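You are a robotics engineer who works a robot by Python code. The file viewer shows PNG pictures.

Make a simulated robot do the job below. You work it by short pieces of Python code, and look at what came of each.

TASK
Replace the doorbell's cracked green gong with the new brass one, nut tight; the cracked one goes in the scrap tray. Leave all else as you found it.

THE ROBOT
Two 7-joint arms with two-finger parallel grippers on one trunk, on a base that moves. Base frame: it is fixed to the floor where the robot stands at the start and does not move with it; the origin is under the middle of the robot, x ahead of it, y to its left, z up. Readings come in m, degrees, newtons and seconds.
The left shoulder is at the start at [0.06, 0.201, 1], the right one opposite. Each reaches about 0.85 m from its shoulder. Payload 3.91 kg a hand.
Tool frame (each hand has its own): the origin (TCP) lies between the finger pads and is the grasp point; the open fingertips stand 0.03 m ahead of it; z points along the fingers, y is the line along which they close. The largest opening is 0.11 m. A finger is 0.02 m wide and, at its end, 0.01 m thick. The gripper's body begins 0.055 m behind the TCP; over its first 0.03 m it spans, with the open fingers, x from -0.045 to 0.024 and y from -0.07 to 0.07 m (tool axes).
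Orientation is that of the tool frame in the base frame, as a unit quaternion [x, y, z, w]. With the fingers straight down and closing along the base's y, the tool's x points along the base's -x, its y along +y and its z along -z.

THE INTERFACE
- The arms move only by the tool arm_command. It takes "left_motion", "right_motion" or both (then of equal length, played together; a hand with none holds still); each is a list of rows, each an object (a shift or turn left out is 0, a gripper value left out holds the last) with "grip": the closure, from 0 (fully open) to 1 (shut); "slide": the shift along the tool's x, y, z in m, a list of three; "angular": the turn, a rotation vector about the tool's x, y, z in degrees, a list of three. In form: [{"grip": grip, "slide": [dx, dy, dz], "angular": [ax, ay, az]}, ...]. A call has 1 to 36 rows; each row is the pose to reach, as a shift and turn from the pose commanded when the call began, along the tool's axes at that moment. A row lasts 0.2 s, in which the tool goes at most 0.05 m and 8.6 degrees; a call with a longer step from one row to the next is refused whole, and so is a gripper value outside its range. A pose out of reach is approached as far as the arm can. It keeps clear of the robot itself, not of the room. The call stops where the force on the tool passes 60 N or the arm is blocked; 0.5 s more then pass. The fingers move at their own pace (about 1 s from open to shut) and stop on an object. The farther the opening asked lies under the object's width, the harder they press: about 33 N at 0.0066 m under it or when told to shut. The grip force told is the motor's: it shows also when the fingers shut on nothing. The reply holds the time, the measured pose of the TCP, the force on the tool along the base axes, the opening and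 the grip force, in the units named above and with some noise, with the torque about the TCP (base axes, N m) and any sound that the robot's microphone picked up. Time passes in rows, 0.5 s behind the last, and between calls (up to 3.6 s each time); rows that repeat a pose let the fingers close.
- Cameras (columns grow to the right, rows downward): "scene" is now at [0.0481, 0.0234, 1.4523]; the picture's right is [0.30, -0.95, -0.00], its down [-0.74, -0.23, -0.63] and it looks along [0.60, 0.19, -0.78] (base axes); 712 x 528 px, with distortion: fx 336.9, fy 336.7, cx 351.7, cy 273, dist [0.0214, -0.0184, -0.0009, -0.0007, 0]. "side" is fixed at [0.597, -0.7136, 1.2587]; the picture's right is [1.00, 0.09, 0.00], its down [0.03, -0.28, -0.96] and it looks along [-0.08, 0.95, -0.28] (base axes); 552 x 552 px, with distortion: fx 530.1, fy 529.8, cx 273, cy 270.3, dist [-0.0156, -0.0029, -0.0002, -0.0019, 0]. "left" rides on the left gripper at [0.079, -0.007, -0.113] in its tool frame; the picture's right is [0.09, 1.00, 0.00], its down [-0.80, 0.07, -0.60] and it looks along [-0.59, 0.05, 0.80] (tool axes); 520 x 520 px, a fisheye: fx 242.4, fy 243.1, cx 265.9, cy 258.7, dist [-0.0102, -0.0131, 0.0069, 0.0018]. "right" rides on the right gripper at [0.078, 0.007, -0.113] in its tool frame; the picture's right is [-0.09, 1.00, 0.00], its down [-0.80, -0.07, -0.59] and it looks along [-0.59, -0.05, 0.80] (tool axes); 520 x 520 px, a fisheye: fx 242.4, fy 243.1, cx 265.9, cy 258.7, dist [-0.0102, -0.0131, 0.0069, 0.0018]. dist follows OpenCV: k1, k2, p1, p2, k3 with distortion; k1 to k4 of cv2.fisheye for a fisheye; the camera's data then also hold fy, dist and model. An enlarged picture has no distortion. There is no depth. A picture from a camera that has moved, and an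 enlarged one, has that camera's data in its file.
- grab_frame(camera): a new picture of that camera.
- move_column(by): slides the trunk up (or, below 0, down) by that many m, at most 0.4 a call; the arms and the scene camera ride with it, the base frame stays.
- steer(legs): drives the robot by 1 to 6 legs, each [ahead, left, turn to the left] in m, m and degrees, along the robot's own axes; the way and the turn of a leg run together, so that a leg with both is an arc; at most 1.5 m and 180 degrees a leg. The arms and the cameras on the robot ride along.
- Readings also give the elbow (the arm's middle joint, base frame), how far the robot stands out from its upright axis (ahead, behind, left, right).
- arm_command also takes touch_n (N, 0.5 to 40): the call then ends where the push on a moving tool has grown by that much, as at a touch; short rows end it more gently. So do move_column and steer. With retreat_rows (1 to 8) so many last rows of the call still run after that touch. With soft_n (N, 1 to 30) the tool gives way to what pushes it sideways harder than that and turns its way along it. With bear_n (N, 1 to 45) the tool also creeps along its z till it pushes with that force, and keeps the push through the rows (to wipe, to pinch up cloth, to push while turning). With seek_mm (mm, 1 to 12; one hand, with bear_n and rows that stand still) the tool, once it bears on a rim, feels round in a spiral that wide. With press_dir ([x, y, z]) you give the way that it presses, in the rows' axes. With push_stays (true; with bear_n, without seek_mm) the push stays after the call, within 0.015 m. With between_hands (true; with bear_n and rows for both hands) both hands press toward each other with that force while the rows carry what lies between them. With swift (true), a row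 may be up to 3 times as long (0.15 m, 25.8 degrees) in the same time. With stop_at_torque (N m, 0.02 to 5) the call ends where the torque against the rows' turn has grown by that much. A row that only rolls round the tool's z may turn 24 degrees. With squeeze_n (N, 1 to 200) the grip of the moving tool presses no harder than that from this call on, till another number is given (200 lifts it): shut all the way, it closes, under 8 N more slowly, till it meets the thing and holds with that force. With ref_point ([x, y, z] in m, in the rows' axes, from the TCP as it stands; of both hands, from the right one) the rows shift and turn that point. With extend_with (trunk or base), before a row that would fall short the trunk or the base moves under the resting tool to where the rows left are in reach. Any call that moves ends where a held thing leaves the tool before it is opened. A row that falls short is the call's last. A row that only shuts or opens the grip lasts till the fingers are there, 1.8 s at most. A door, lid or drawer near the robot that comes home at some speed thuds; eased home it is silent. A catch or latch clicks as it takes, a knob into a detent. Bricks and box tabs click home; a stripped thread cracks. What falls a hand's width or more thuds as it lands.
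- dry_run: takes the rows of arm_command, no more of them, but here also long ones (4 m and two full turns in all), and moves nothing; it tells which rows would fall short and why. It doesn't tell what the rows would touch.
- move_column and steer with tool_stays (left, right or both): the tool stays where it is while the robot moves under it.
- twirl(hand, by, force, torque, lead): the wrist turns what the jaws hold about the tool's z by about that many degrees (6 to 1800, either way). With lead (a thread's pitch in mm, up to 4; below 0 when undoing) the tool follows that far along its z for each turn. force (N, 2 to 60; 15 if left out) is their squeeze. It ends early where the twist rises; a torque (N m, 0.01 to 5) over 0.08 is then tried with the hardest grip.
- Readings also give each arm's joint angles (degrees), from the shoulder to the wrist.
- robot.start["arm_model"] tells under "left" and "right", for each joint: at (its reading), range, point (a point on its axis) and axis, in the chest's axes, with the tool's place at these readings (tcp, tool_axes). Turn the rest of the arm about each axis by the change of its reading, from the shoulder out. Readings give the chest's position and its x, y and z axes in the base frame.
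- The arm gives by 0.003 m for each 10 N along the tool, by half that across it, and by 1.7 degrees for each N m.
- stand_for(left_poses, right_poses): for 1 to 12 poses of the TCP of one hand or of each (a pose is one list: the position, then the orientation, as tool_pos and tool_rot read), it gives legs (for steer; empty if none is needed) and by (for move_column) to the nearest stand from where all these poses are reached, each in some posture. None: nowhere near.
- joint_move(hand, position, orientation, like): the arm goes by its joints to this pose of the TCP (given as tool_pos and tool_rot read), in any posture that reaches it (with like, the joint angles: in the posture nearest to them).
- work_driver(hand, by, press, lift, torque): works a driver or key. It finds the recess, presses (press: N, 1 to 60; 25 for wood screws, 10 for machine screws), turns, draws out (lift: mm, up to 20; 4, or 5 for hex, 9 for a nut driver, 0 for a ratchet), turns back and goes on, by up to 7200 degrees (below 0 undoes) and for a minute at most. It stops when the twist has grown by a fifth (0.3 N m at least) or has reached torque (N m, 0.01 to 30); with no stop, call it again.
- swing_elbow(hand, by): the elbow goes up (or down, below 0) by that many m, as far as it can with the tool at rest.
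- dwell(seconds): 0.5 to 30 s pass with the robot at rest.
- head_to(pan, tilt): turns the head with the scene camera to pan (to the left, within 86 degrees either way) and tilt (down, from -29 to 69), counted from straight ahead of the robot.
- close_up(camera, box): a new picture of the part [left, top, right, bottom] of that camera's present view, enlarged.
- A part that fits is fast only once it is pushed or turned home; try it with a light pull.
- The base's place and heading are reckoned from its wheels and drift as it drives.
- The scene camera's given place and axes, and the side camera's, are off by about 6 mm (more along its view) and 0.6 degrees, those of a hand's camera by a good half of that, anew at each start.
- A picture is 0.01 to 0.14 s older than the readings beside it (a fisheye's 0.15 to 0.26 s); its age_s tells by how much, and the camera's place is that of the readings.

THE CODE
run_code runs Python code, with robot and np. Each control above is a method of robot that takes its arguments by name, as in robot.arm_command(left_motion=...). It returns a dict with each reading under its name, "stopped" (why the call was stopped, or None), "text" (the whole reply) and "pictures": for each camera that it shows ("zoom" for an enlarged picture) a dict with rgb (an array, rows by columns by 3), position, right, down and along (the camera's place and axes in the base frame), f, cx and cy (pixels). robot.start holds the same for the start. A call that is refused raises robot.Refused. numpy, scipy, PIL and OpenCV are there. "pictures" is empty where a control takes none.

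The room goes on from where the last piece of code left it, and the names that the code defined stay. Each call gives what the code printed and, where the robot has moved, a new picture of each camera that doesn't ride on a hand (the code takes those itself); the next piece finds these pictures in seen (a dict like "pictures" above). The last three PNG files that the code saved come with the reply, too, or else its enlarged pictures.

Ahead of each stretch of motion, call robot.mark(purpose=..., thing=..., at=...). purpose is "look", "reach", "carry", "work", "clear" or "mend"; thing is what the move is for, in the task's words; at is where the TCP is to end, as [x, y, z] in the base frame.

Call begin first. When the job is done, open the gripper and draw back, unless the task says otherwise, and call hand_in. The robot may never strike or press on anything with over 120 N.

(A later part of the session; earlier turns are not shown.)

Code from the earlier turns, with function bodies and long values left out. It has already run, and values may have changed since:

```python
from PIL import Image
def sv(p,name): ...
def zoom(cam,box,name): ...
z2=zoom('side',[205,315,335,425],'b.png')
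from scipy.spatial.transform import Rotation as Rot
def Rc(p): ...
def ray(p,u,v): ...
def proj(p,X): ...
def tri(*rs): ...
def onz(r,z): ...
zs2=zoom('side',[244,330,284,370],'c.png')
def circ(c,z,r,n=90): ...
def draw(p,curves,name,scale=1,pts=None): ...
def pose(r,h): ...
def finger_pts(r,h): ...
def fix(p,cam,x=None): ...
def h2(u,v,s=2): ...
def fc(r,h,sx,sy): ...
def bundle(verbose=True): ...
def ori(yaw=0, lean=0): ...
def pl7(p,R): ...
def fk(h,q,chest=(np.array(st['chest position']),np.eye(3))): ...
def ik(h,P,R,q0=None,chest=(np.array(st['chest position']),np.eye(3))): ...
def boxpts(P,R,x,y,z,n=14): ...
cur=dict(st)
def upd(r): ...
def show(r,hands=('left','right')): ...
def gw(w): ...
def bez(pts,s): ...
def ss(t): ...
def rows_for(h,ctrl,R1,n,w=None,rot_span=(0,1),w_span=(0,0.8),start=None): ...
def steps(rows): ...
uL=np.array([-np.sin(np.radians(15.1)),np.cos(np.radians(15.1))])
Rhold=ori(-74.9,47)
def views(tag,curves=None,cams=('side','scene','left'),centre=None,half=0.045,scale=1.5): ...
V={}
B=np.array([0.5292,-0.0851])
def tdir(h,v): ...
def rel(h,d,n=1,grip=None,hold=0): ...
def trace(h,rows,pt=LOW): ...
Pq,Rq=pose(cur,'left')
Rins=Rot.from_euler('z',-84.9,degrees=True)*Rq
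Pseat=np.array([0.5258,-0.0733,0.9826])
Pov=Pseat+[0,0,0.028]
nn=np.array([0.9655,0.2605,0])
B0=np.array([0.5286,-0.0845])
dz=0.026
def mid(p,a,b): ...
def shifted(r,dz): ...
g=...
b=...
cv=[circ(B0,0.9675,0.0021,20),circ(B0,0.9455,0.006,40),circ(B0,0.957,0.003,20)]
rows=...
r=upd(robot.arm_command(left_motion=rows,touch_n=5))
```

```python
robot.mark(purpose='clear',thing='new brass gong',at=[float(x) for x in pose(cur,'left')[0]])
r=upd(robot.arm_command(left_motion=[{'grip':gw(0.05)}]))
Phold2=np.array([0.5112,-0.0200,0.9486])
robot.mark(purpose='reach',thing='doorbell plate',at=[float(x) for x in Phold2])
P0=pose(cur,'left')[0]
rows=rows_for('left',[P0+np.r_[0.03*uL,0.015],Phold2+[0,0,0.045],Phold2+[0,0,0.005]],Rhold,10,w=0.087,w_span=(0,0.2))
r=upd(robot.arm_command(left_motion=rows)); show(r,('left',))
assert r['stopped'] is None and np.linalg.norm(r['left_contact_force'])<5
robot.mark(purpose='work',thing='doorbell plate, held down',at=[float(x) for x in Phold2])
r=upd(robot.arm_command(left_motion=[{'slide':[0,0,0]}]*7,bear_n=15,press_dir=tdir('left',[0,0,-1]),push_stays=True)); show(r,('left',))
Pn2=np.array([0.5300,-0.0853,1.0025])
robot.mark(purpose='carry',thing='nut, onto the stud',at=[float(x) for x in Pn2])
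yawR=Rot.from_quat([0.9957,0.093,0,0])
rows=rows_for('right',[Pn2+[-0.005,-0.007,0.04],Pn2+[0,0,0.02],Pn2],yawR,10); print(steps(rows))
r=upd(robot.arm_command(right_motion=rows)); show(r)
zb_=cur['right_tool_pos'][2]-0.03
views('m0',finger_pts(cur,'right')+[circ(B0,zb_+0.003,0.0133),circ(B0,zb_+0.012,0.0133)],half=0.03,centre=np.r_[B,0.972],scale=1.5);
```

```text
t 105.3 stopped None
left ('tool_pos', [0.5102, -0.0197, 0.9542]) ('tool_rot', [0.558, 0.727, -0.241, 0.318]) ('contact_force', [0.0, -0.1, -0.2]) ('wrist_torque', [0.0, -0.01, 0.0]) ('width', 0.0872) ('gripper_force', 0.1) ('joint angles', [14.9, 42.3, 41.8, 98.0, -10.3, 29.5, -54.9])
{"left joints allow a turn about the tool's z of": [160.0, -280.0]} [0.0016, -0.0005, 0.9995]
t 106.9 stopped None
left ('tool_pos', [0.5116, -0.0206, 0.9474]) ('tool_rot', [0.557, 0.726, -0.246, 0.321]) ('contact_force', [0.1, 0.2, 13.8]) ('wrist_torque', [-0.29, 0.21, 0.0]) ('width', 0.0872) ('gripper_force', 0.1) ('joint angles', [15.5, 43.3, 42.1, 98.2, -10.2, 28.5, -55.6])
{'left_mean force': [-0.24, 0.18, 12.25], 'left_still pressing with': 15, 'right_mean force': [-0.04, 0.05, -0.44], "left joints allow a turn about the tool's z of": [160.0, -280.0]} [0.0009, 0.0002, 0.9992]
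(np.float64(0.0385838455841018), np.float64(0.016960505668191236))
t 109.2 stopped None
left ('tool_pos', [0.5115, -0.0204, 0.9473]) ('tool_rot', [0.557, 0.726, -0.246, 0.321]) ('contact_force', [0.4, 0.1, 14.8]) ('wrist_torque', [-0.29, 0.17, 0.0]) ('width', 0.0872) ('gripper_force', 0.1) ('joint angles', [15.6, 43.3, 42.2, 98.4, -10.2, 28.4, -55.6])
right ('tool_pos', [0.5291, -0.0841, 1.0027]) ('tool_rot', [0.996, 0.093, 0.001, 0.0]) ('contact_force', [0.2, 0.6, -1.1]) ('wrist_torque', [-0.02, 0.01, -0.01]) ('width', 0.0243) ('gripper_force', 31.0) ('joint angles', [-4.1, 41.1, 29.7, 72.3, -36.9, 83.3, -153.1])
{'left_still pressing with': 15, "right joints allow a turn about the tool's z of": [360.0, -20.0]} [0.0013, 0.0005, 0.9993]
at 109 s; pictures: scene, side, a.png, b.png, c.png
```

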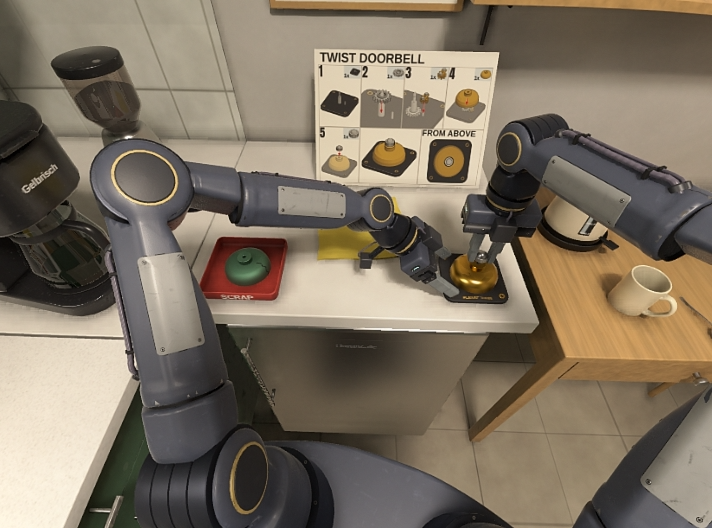

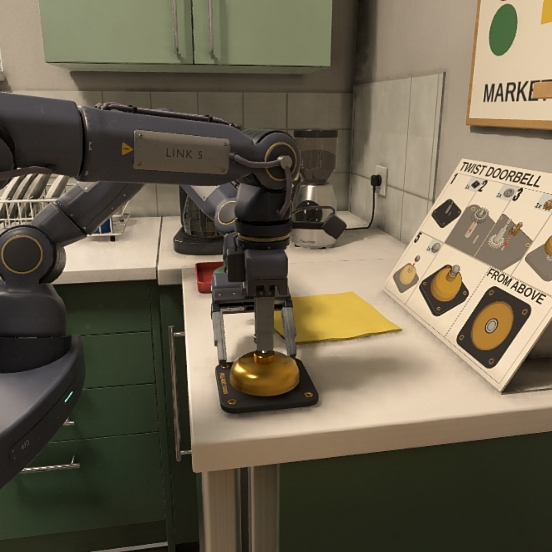

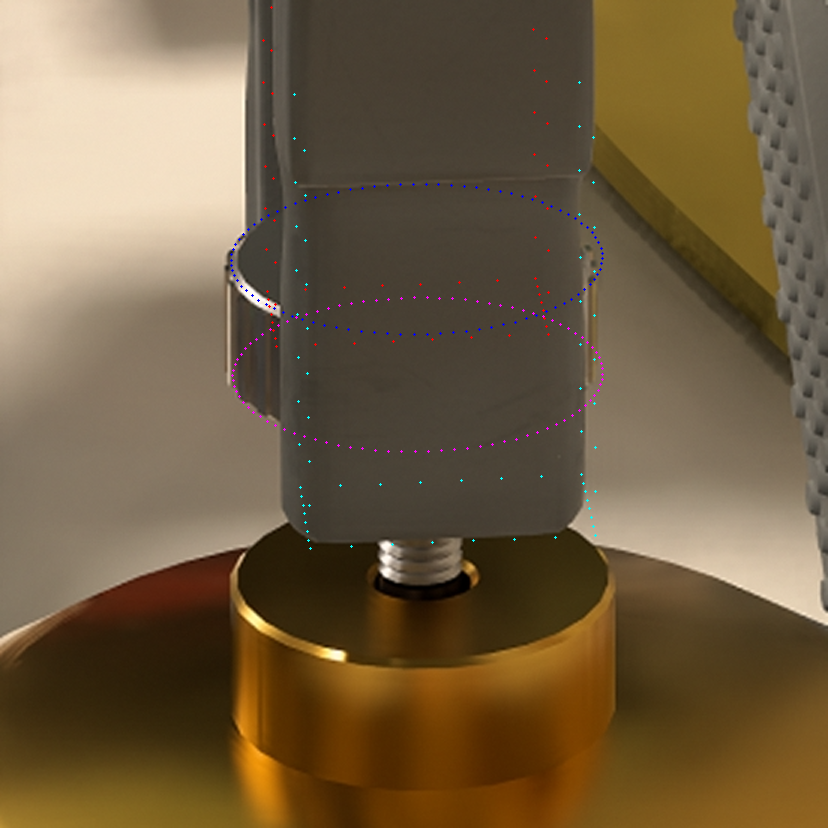

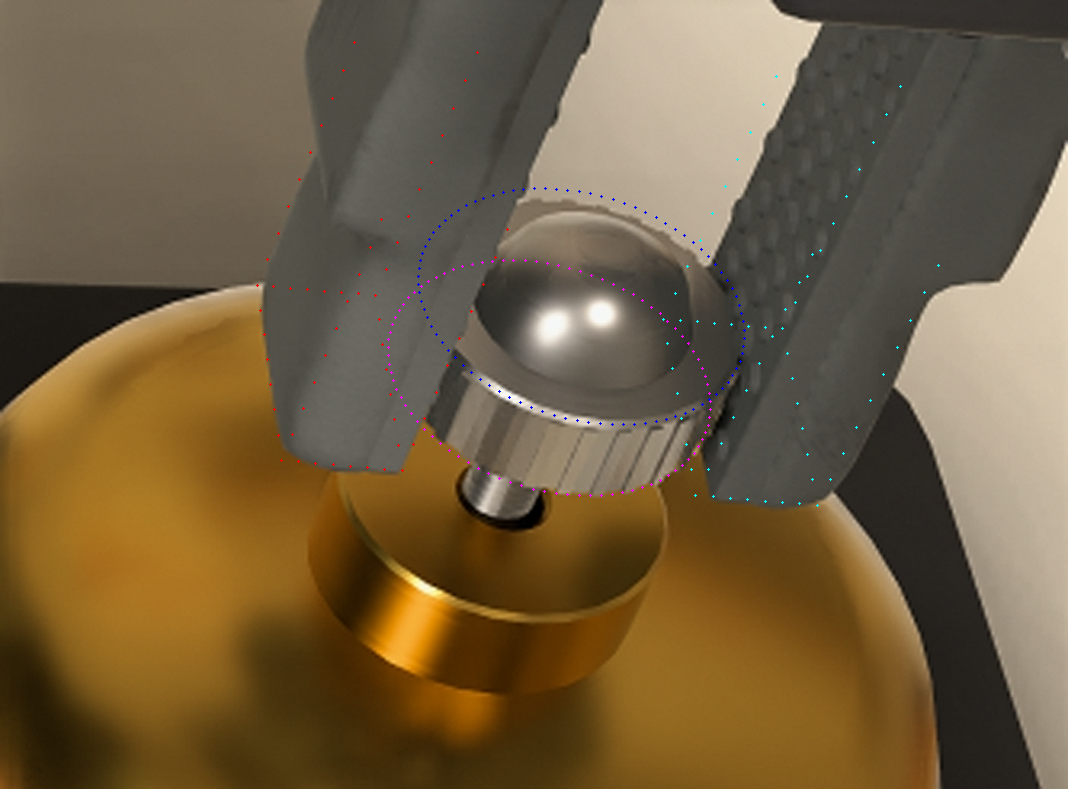

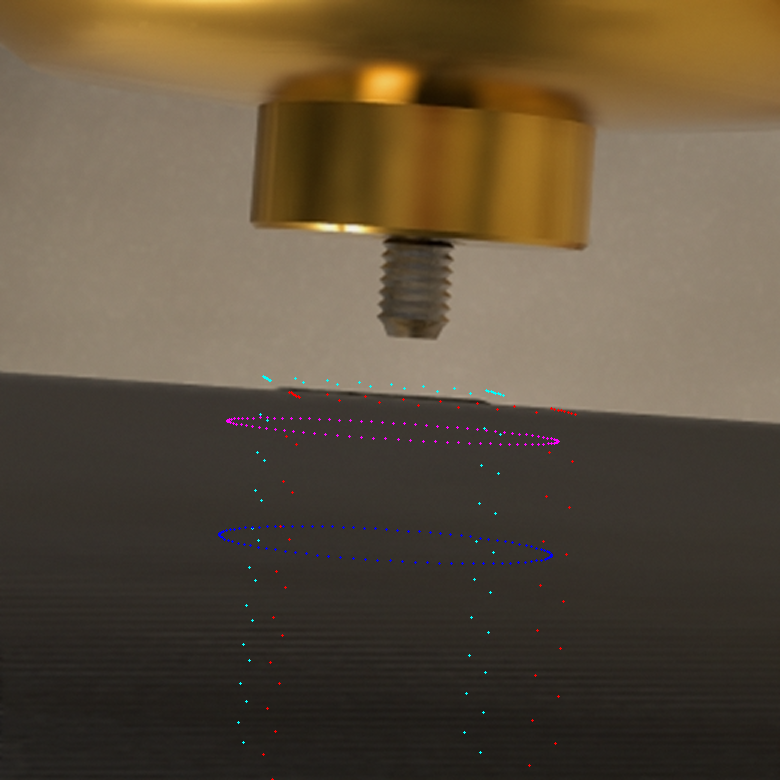

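```python
robot.mark(purpose='carry',thing='nut, onto the stud',at=[0.5297,-0.0847,0.9935])
rows=[{'slide':tdir('right',[0.0006,-0.0004,-z])} for z in (0.001,0.003,0.005,0.007,0.0085,0.01,0.0115,0.013)]
r=upd(robot.arm_command(right_motion=rows,touch_n=4)); show(r)
views('m1',[],half=0.025,centre=np.r_[B,0.968],scale=1.5);
```

```text
t 111.2 stopped stopped in row 7 (right hand): the force on the tool changed by as much as was asked; the commanded pose now lies on the row's line, as far along as the tool got
left ('tool_pos', [0.5115, -0.0203, 0.9473]) ('tool_rot', [0.557, 0.726, -0.246, 0.321]) ('contact_force', [0.5, 0.5, 15.5]) ('wrist_torque', [-0.29, 0.19, -0.01]) ('width', 0.0872) ('gripper_force', 0.2) ('joint angles', [15.6, 43.3, 42.2, 98.3, -10.2, 28.4, -55.6])
right ('tool_pos', [0.5301, -0.0847, 0.9952]) ('tool_rot', [0.996, 0.093, 0.001, -0.001]) ('contact_force', [0.3, 0.2, -0.9]) ('wrist_torque', [0.09, -0.02, -0.02]) ('width', 0.0243) ('gripper_force', 32.2) ('joint angles', [-3.7, 41.4, 29.5, 73.2, -37.0, 82.1, -152.9])
{'left_still pressing with': 15, "right joints allow a turn about the tool's z of": [360.0, -20.0], 'stopped in row 7 (right hand)': "the force on the tool changed by as much as was asked; the commanded pose now lies on the row's line, as far along as the tool got"} [0.0014, 0.0006, 0.9992]
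at 111 s; pictures: scene, side, a.png, b.png, c.png
```

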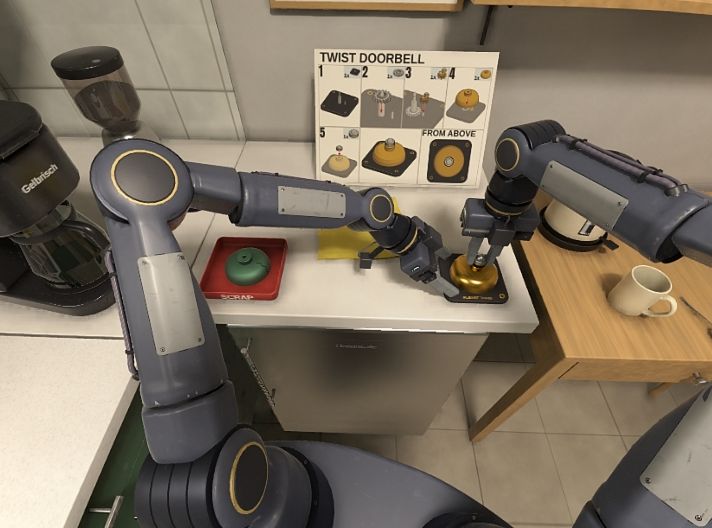

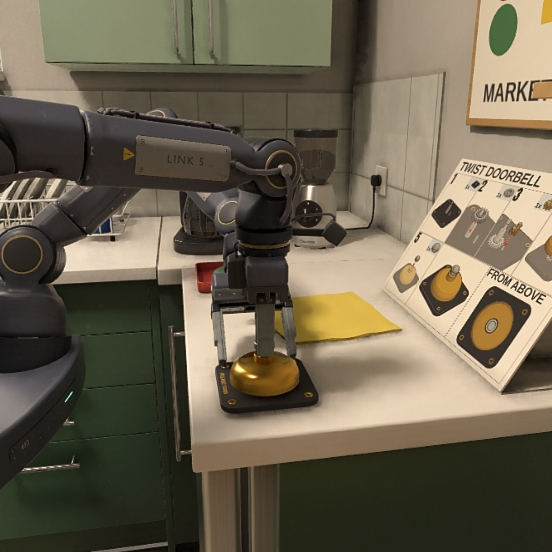

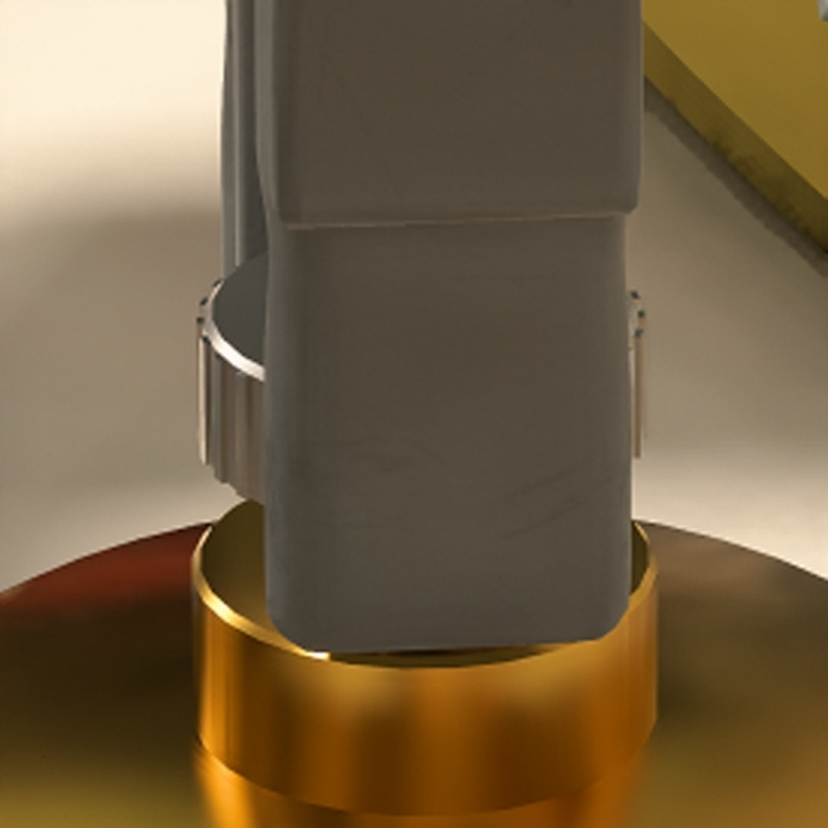

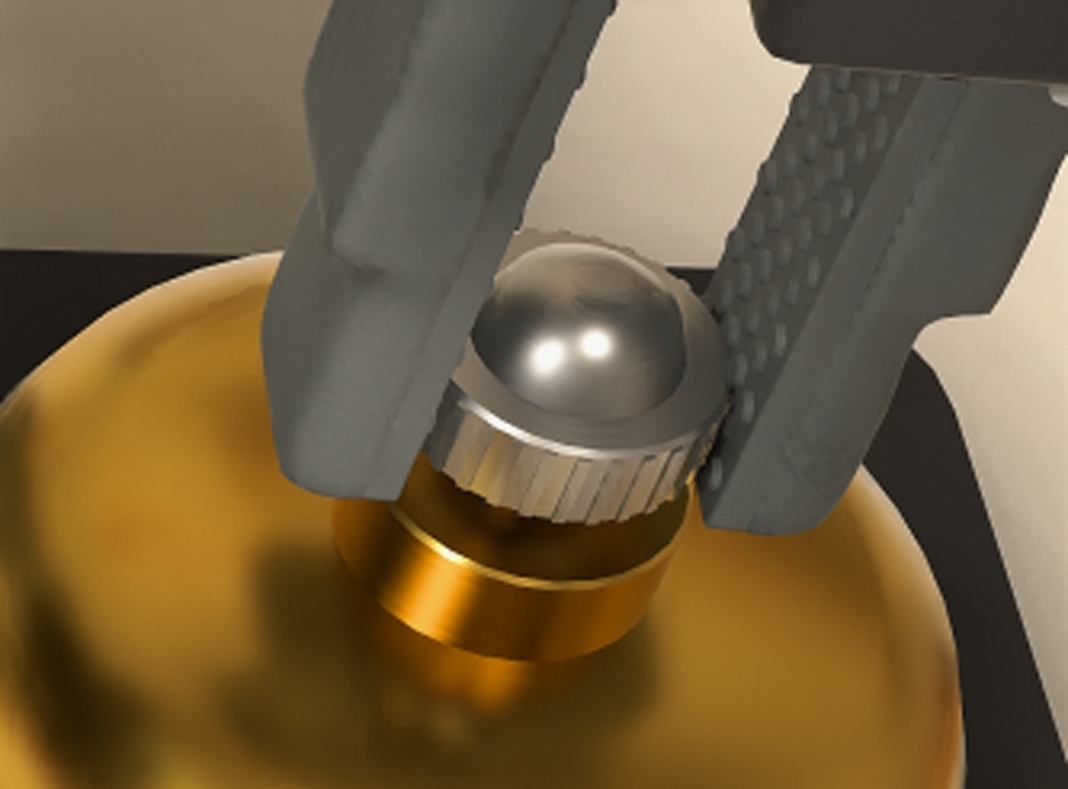

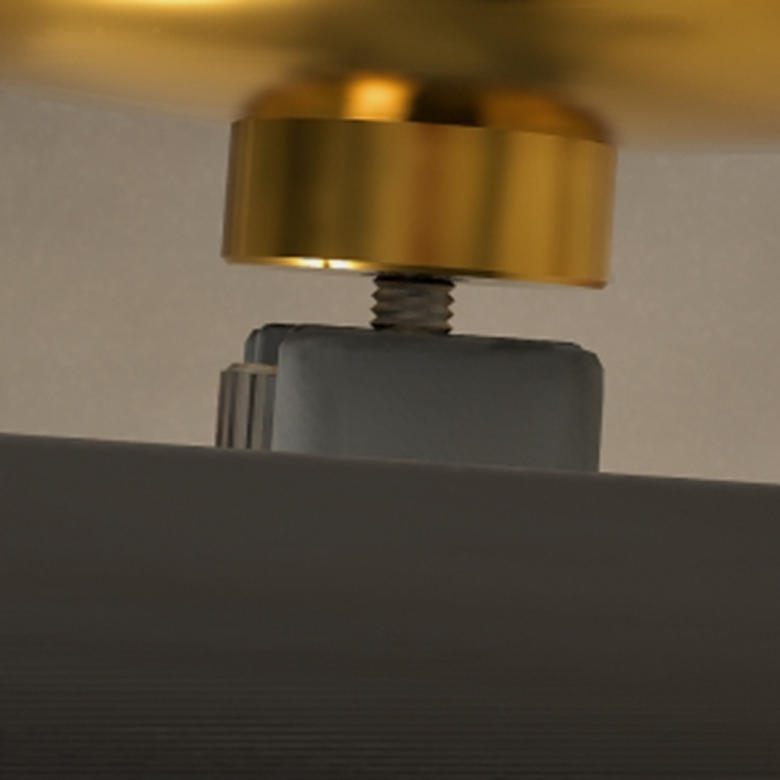

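```python
robot.mark(purpose='work',thing='nut, screwed on',at=[0.5297,-0.0847,0.992])
angs=[8,24,46,68,90,112,134,156,178,190]
r=upd(robot.arm_command(right_motion=[{'angular':[0,0,a]} for a in angs],bear_n=4,stop_at_torque=0.15)); show(r)
views('m2',[],half=0.025,centre=np.r_[B,0.968],scale=1.5);
```

```text
t 113.8 stopped None
left ('tool_pos', [0.5114, -0.0201, 0.9473]) ('tool_rot', [0.556, 0.725, -0.247, 0.321]) ('contact_force', [-0.2, -0.2, 14.4]) ('wrist_torque', [-0.28, 0.2, -0.01]) ('width', 0.0872) ('gripper_force', 0.0) ('joint angles', [15.5, 43.4, 42.1, 98.3, -10.2, 28.4, -55.6])
right ('tool_pos', [0.5301, -0.0847, 0.9947]) ('tool_rot', [-0.005, 1.0, -0.001, 0.0]) ('contact_force', [-0.6, 1.9, 2.9]) ('wrist_torque', [-0.03, -0.06, 0.0]) ('width', 0.0243) ('gripper_force', 31.4) ('joint angles', [-26.0, 38.9, -8.8, 73.1, -14.0, 75.3, 22.6])
{'left_still pressing with': 15, "right joints allow a turn about the tool's z of": [190.0, -210.0]} [0.0009, 0.0006, 0.9996]
at 114 s; pictures: scene, side, a.png, b.png, c.png
```

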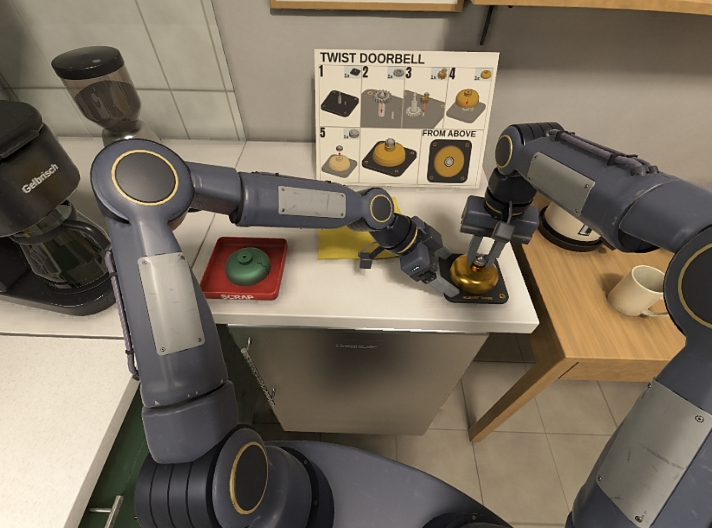

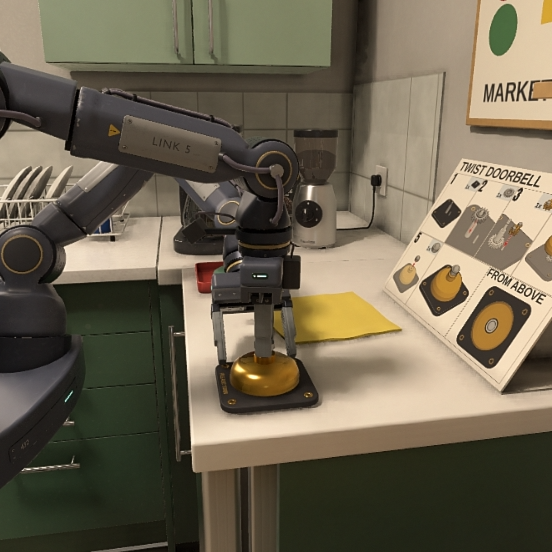

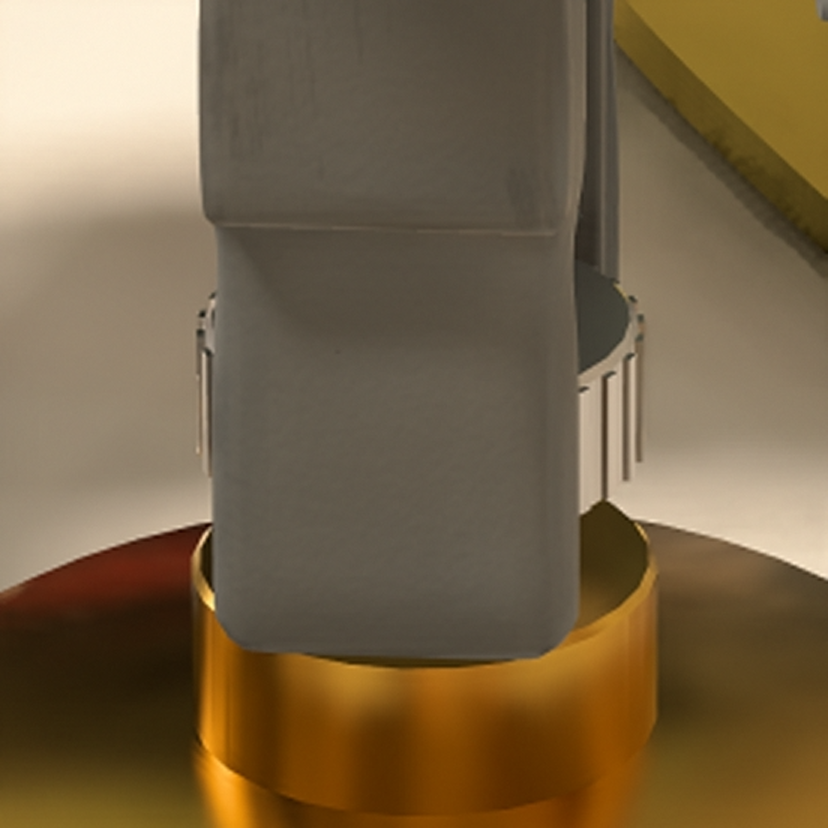

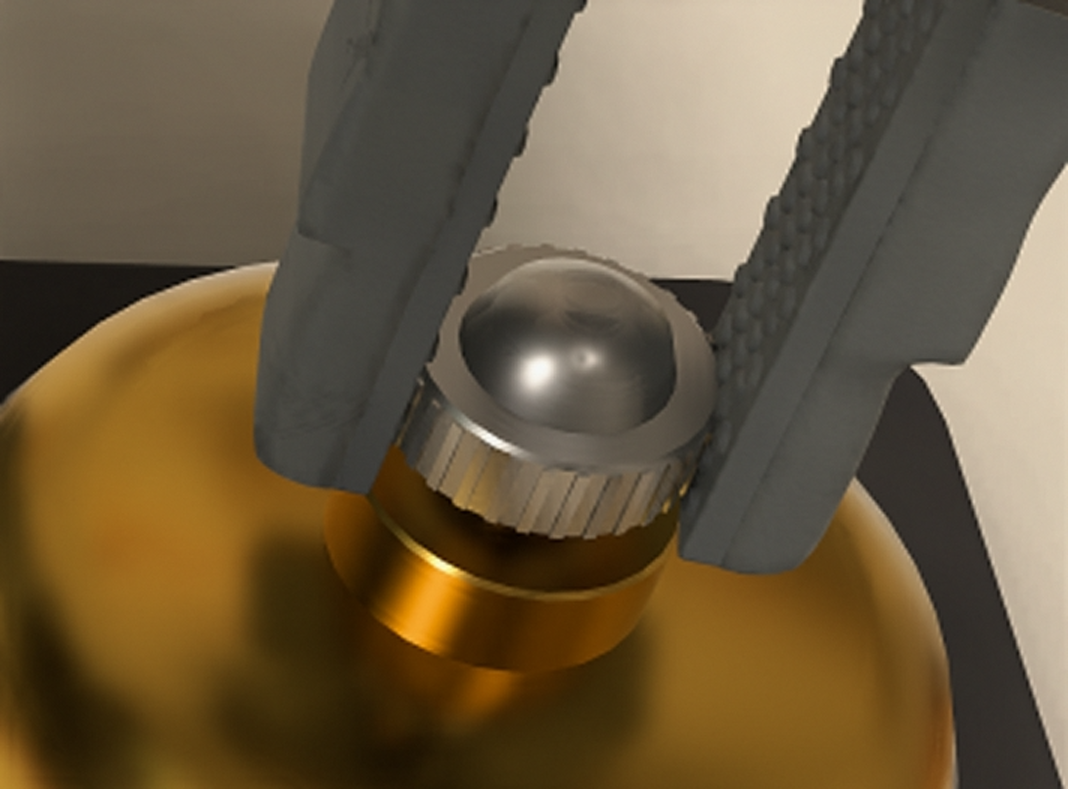

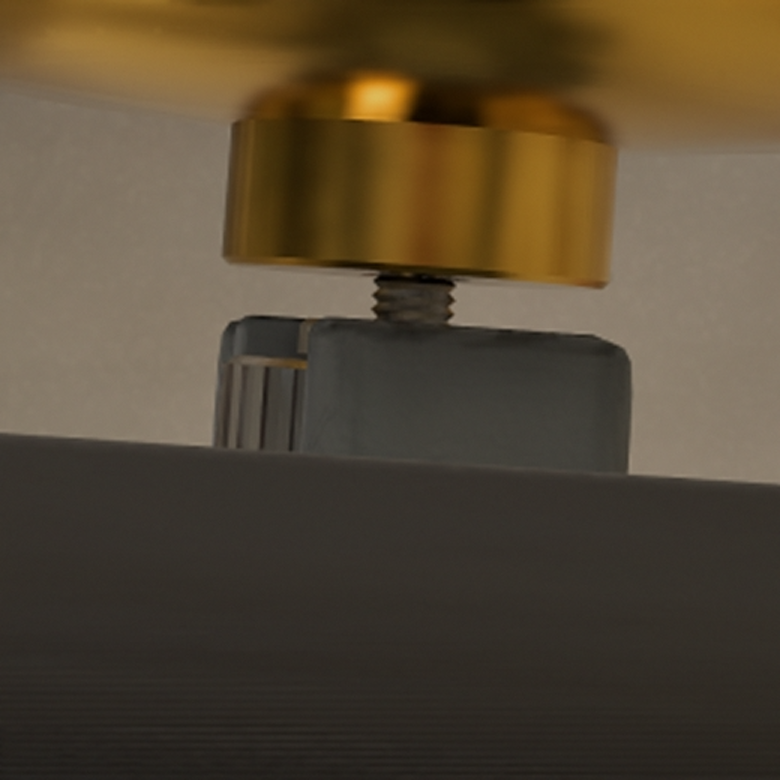

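```python
robot.mark(purpose='work',thing='nut, screwed on',at=[0.5297,-0.0847,0.9925])
r=upd(robot.twirl(hand='right',by=900,force=15,lead=0.4)); show(r)
views('m3',[],cams=('left','side'),half=0.025,centre=np.r_[B,0.968],scale=1.5);
```

```text
t 153.8 stopped None
left ('tool_pos', [0.5116, -0.0201, 0.9473]) ('tool_rot', [0.557, 0.726, -0.246, 0.321]) ('contact_force', [0.1, 0.2, 15.2]) ('wrist_torque', [-0.32, 0.23, -0.01]) ('width', 0.0872) ('gripper_force', 0.1) ('joint angles', [15.6, 43.3, 42.2, 98.3, -10.2, 28.4, -55.6])
right ('tool_pos', [0.5299, -0.0842, 0.991]) ('tool_rot', [-0.002, 1.0, -0.009, -0.001]) ('contact_force', [-0.6, 0.9, -0.5]) ('wrist_torque', [0.0, 0.01, 0.03]) ('width', 0.0391) ('gripper_force', 0.0) ('joint angles', [-27.4, 39.6, -10.8, 73.2, -13.5, 75.1, 22.7])
{'left_mean force': [-0.18, -0.01, 15.25], 'left_still pressing with': 15, 'right_mean force': [0.57, -0.28, 0.86], 'fingers rolled': 900.0, 'strokes': 7} [0.0011, 0.0004, 0.9995]
at 154 s; pictures: scene, side, a.png, b.png
```

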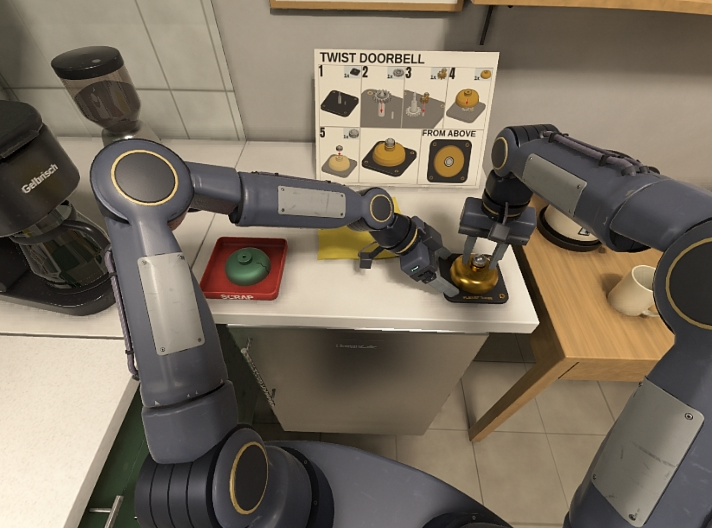

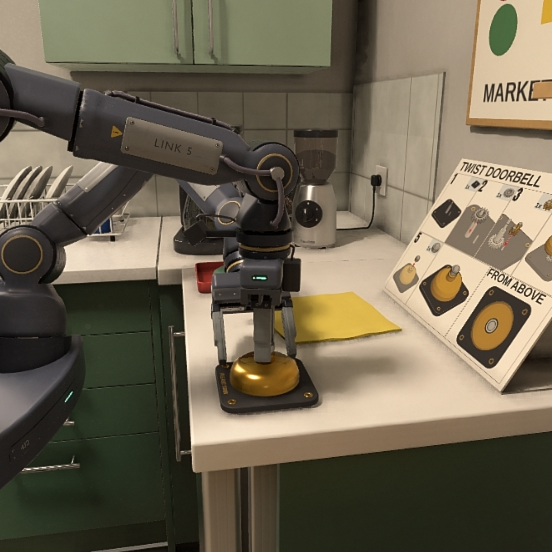

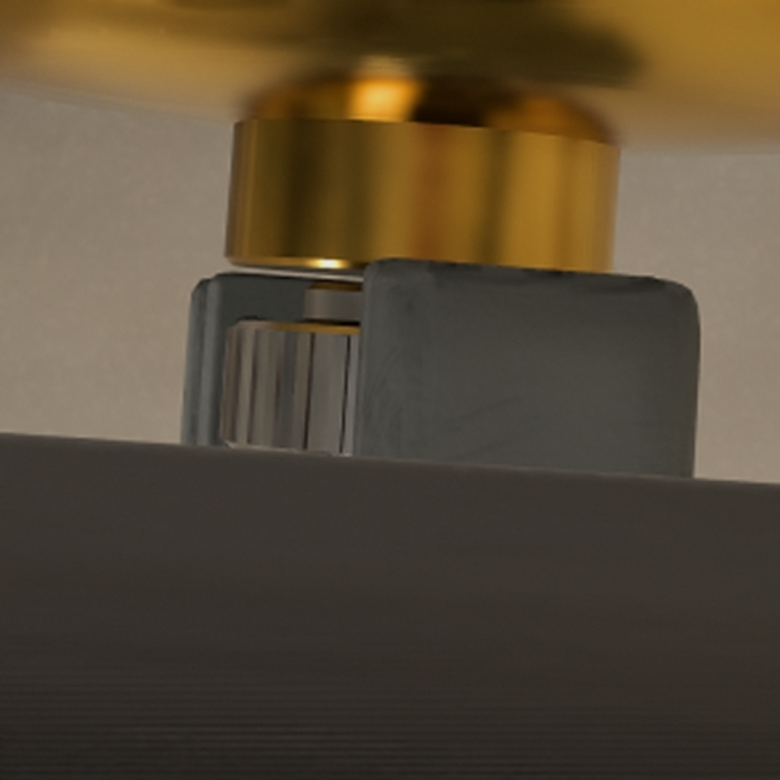

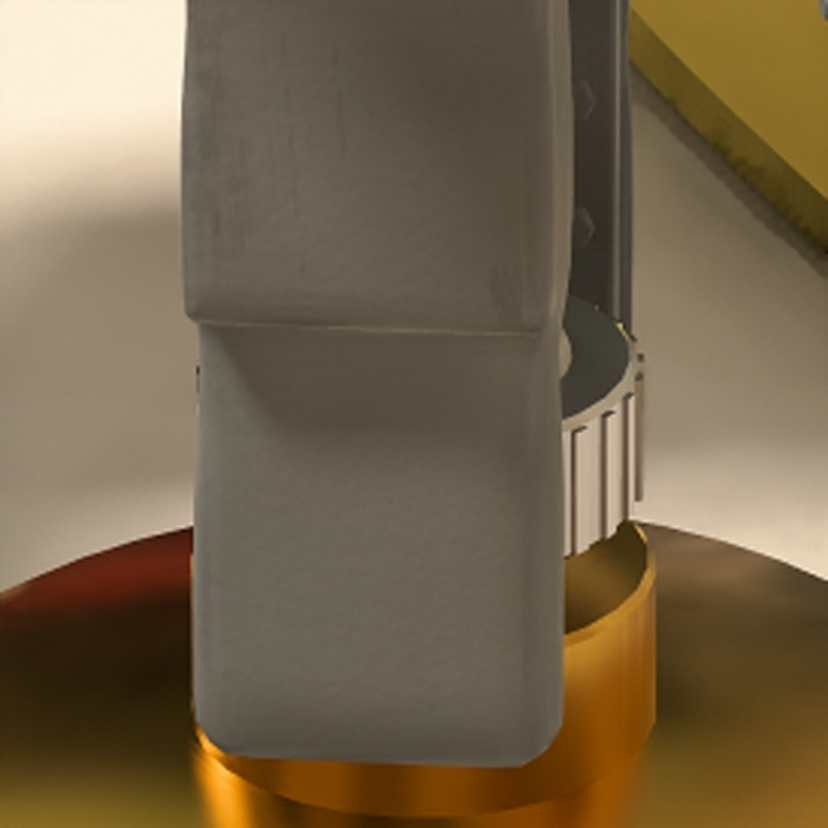

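```python
robot.mark(purpose='work',thing='nut, tightened',at=[0.5297,-0.0847,0.9925])
rows=rows_for('right',[np.array([0.5299,-0.0848,0.9948])],ori(0),2)
r=upd(robot.arm_command(right_motion=rows)); show(r,('right',))
assert 0.9935<r['right_tool_pos'][2]<0.9965
r=upd(robot.twirl(hand='right',by=720,force=15,torque=0.5,lead=0.4)); print(r['text'])
views('m4',[],cams=('left','side'),half=0.025,centre=np.r_[B,0.968],scale=1.5);
```

```text
t 154.7 stopped None
right ('tool_pos', [0.5295, -0.0858, 0.9949]) ('tool_rot', [0.003, 1.0, 0.001, 0.001]) ('contact_force', [-0.1, 1.0, 0.0]) ('wrist_torque', [-0.02, -0.02, -0.01]) ('width', 0.0391) ('gripper_force', 0.1) ('joint angles', [-27.1, 38.8, -10.5, 73.2, -12.8, 75.2, 22.7])
{'left_still pressing with': 15, "right joints allow a turn about the tool's z of": [190.0, -210.0]} [0.0011, 0.0003, 0.9995]
time_s: 180.3
left_tool_pos: [0.5116, -0.0201, 0.9473]
left_tool_rot: [0.557, 0.726, -0.246, 0.321]
left_contact_force: [-0.7, -1.1, 15.3]
left_mean force: [-0.14, 0.05, 14.97]
left_still pressing with: 15
left_wrist_torque: [-0.31, 0.17, -0.01]
left_width: 0.0872
left_gripper_force: 0.1
left_joint angles: [15.6, 43.3, 42.2, 98.3, -10.2, 28.4, -55.6]
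left_elbow: [0.2832, 0.3423, 1.2087]
right_tool_pos: [0.5296, -0.0842, 0.994]
right_tool_rot: [0.457, 0.889, 0.002, -0.006]
right_contact_force: [-0.3, -0.9, 0.7]
right_mean force: [0.52, 0.26, 0.01]
right_wrist_torque: [0.01, 0.04, 0.03]
right_width: 0.039
right_gripper_force: 0.1
right_joint angles: [-33.7, 40.4, -22.4, 72.9, -4.6, 74.8, 71.5]
right_elbow: [0.2399, -0.1745, 1.2846]
trunk travel left (down, up): [-0.444, 0.146]
robot x, y, heading: [-0.0024, -0.0001, -0.1]
stands out: [0.59, 0.287, 0.423, 0.297]
chest position: [0.0011, 0.0004, 0.9995]
chest axes: [[1.0, 0.0, -0.0015], [0.0, 1.0, -0.0004], [0.0015, 0.0004, 1.0]]
head pan, tilt: [17.5, 51.0]
fingers rolled: 375.0
strokes: 5
stopped: it turns too hard, or the strokes slip, at about 0.37 N m
at 180 s; pictures: scene, side, a.png, b.png
```

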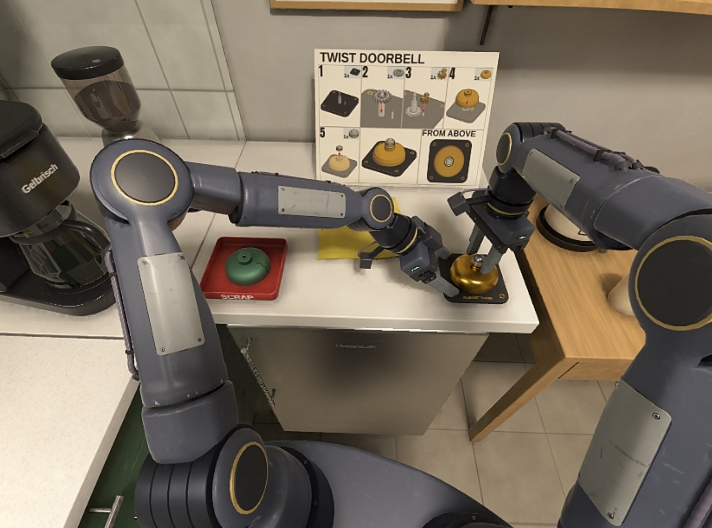

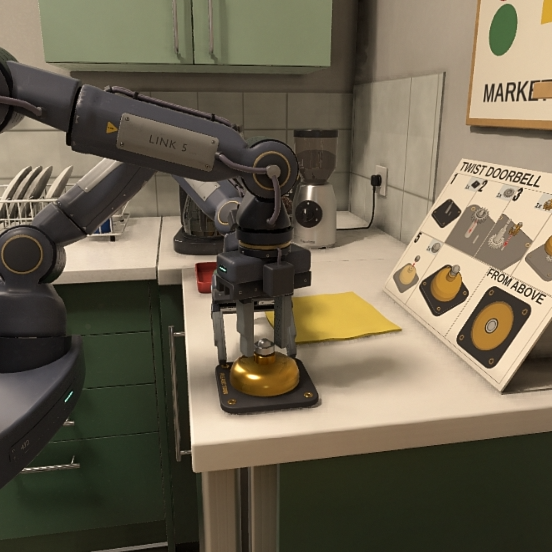

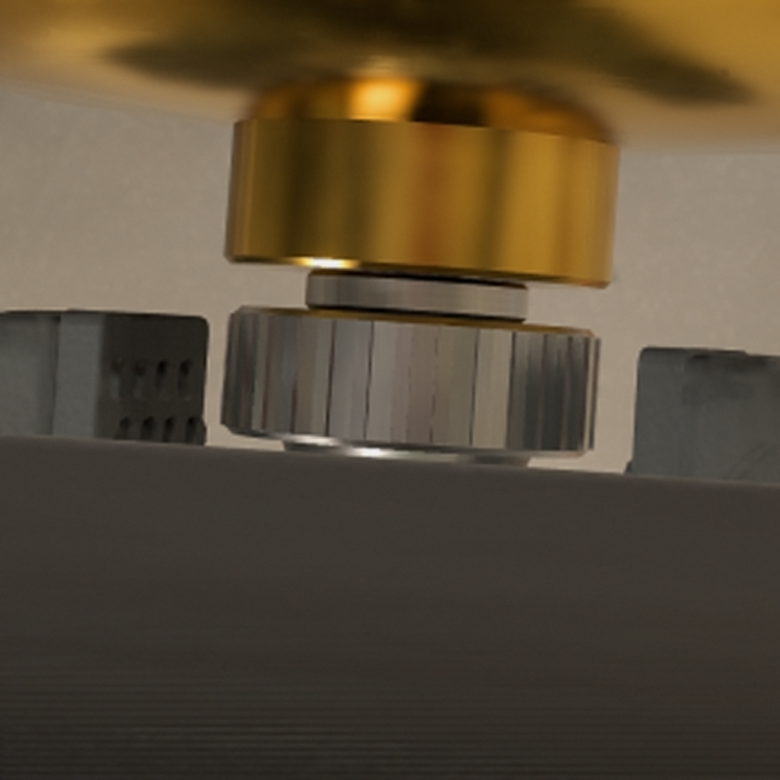

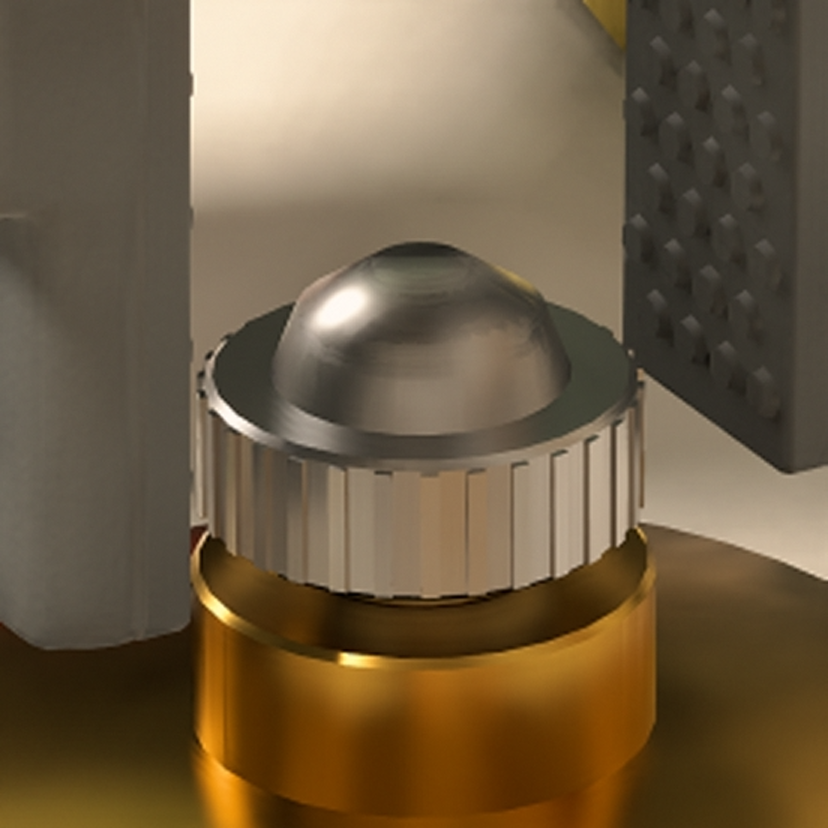

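```python
ze=zoom('side',[244,330,284,370],'a.png')
Image.fromarray(np.hstack([zs2['rgb'],ze['rgb']]).astype(np.uint8)).save('a.png')
print(ze['f'],zs2['f'],ze['cy'],zs2['cy'])
```

```text
7290.0 7290.0 -821.2 -821.2
at 180 s; pictures: a.png
```

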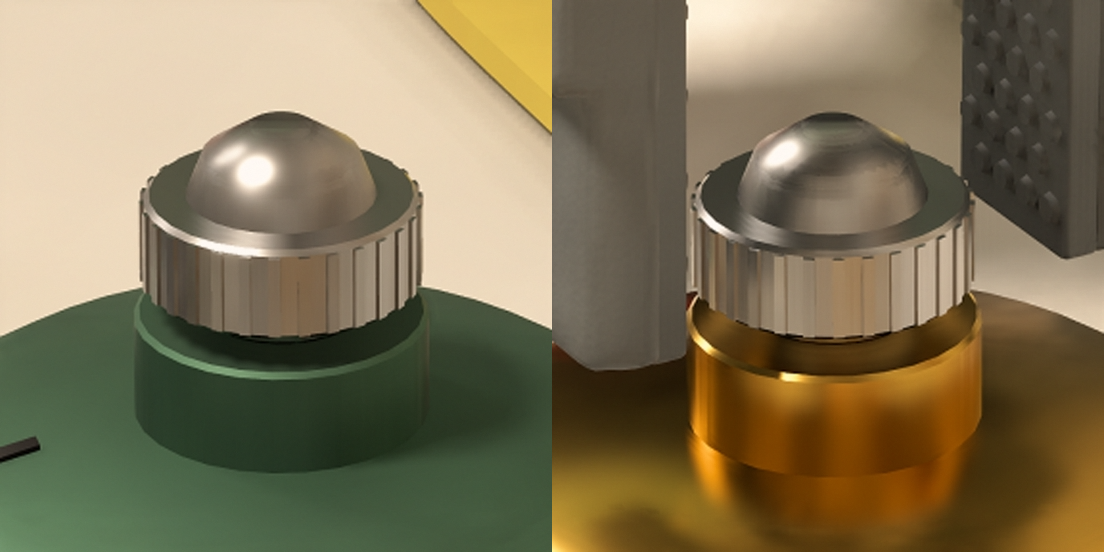

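```python
PR=pose(cur,'right')[0]; PL=pose(cur,'left')[0]
endR=np.array([0.45,-0.20,1.10]); endL=np.array([0.47,0.11,1.08])
robot.mark(purpose='clear',thing='doorbell',at=[float(x) for x in endR])
Rr_=rows_for('right',[PR+[0,0,0.06],PR+[0,0,0.10],endR],None,11,w=0.11,w_span=(0.1,0.9))
Lr_=rows_for('left',[PL+np.r_[0.02*uL,0.035],endL],None,11,w=0.11,w_span=(0.3,0.9))
print(steps(Rr_),steps(Lr_))
r=upd(robot.arm_command(left_motion=Lr_,right_motion=Rr_)); show(r)
e1=zoom('side',[205,315,335,425],'a.png'); Image.fromarray(np.hstack([z2['rgb'],e1['rgb']]).astype(np.uint8)).save('a.png')
e2=zoom('side',[185,235,285,315],'b.png')
e3=zoom('scene',[425,235,520,315],'c.png')
```

```text
(np.float64(0.030437257072705608), np.float64(0.0)) (np.float64(0.029384809074647626), np.float64(0.0))
t 183.4 stopped None
left ('tool_pos', [0.4698, 0.1094, 1.077]) ('tool_rot', [0.558, 0.728, -0.243, 0.315]) ('contact_force', [0.1, 0.2, -1.1]) ('wrist_torque', [0.01, 0.03, -0.01]) ('width', 0.1101) ('gripper_force', 0.1) ('joint angles', [41.6, 21.2, 58.6, 96.8, 5.2, 54.7, -67.0])
right ('tool_pos', [0.4499, -0.2003, 1.1011]) ('tool_rot', [0.457, 0.889, 0.003, -0.006]) ('contact_force', [0.5, -0.1, 0.1]) ('wrist_torque', [-0.02, -0.02, 0.02]) ('width', 0.11) ('gripper_force', 0.1) ('joint angles', [-34.4, 17.3, -25.9, 80.6, -11.7, 87.4, 64.7])
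{"left joints allow a turn about the tool's z of": [160.0, -250.0], "right joints allow a turn about the tool's z of": [160.0, -240.0]} [0.0012, 0.0003, 0.9994]
at 183 s; pictures: scene, side, a.png, b.png, c.png
```

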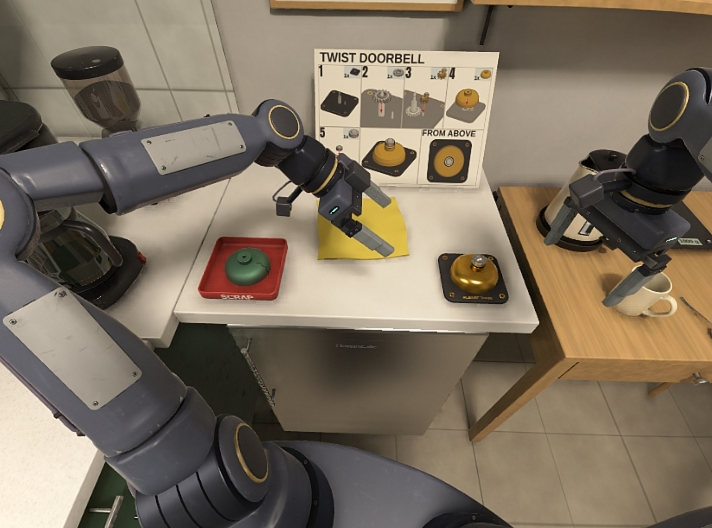

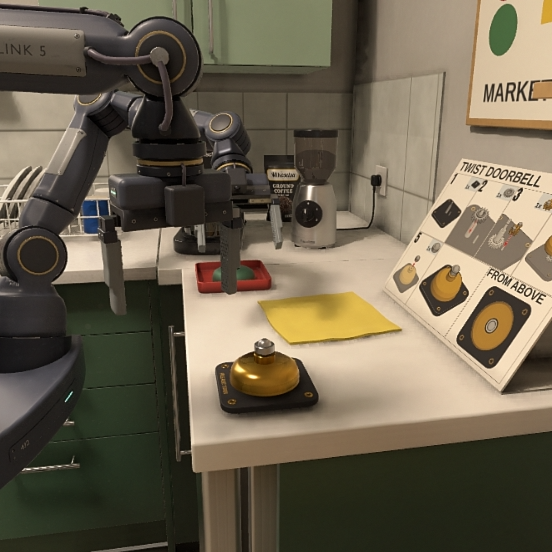

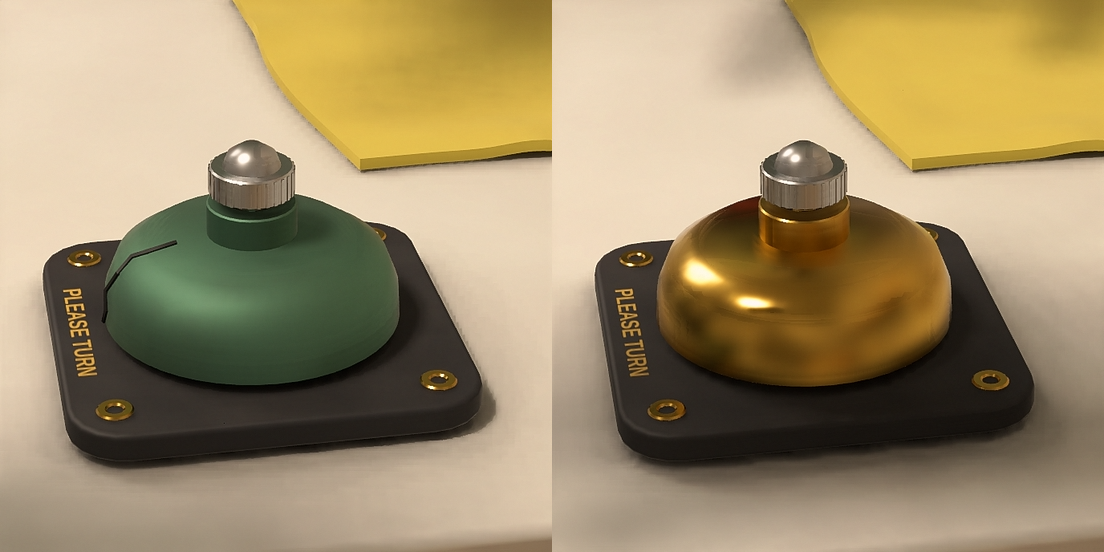

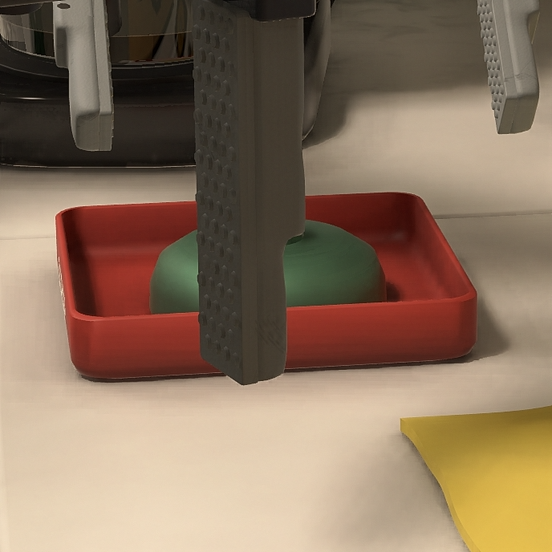

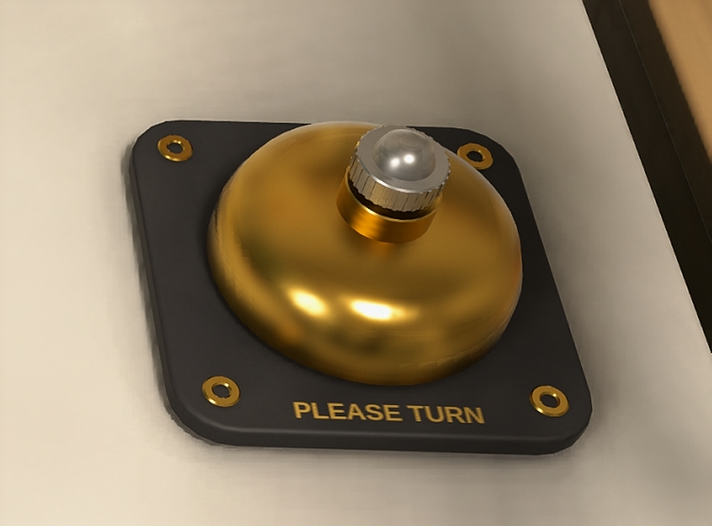

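Request:
hand_in()

```text
Handed in.
```

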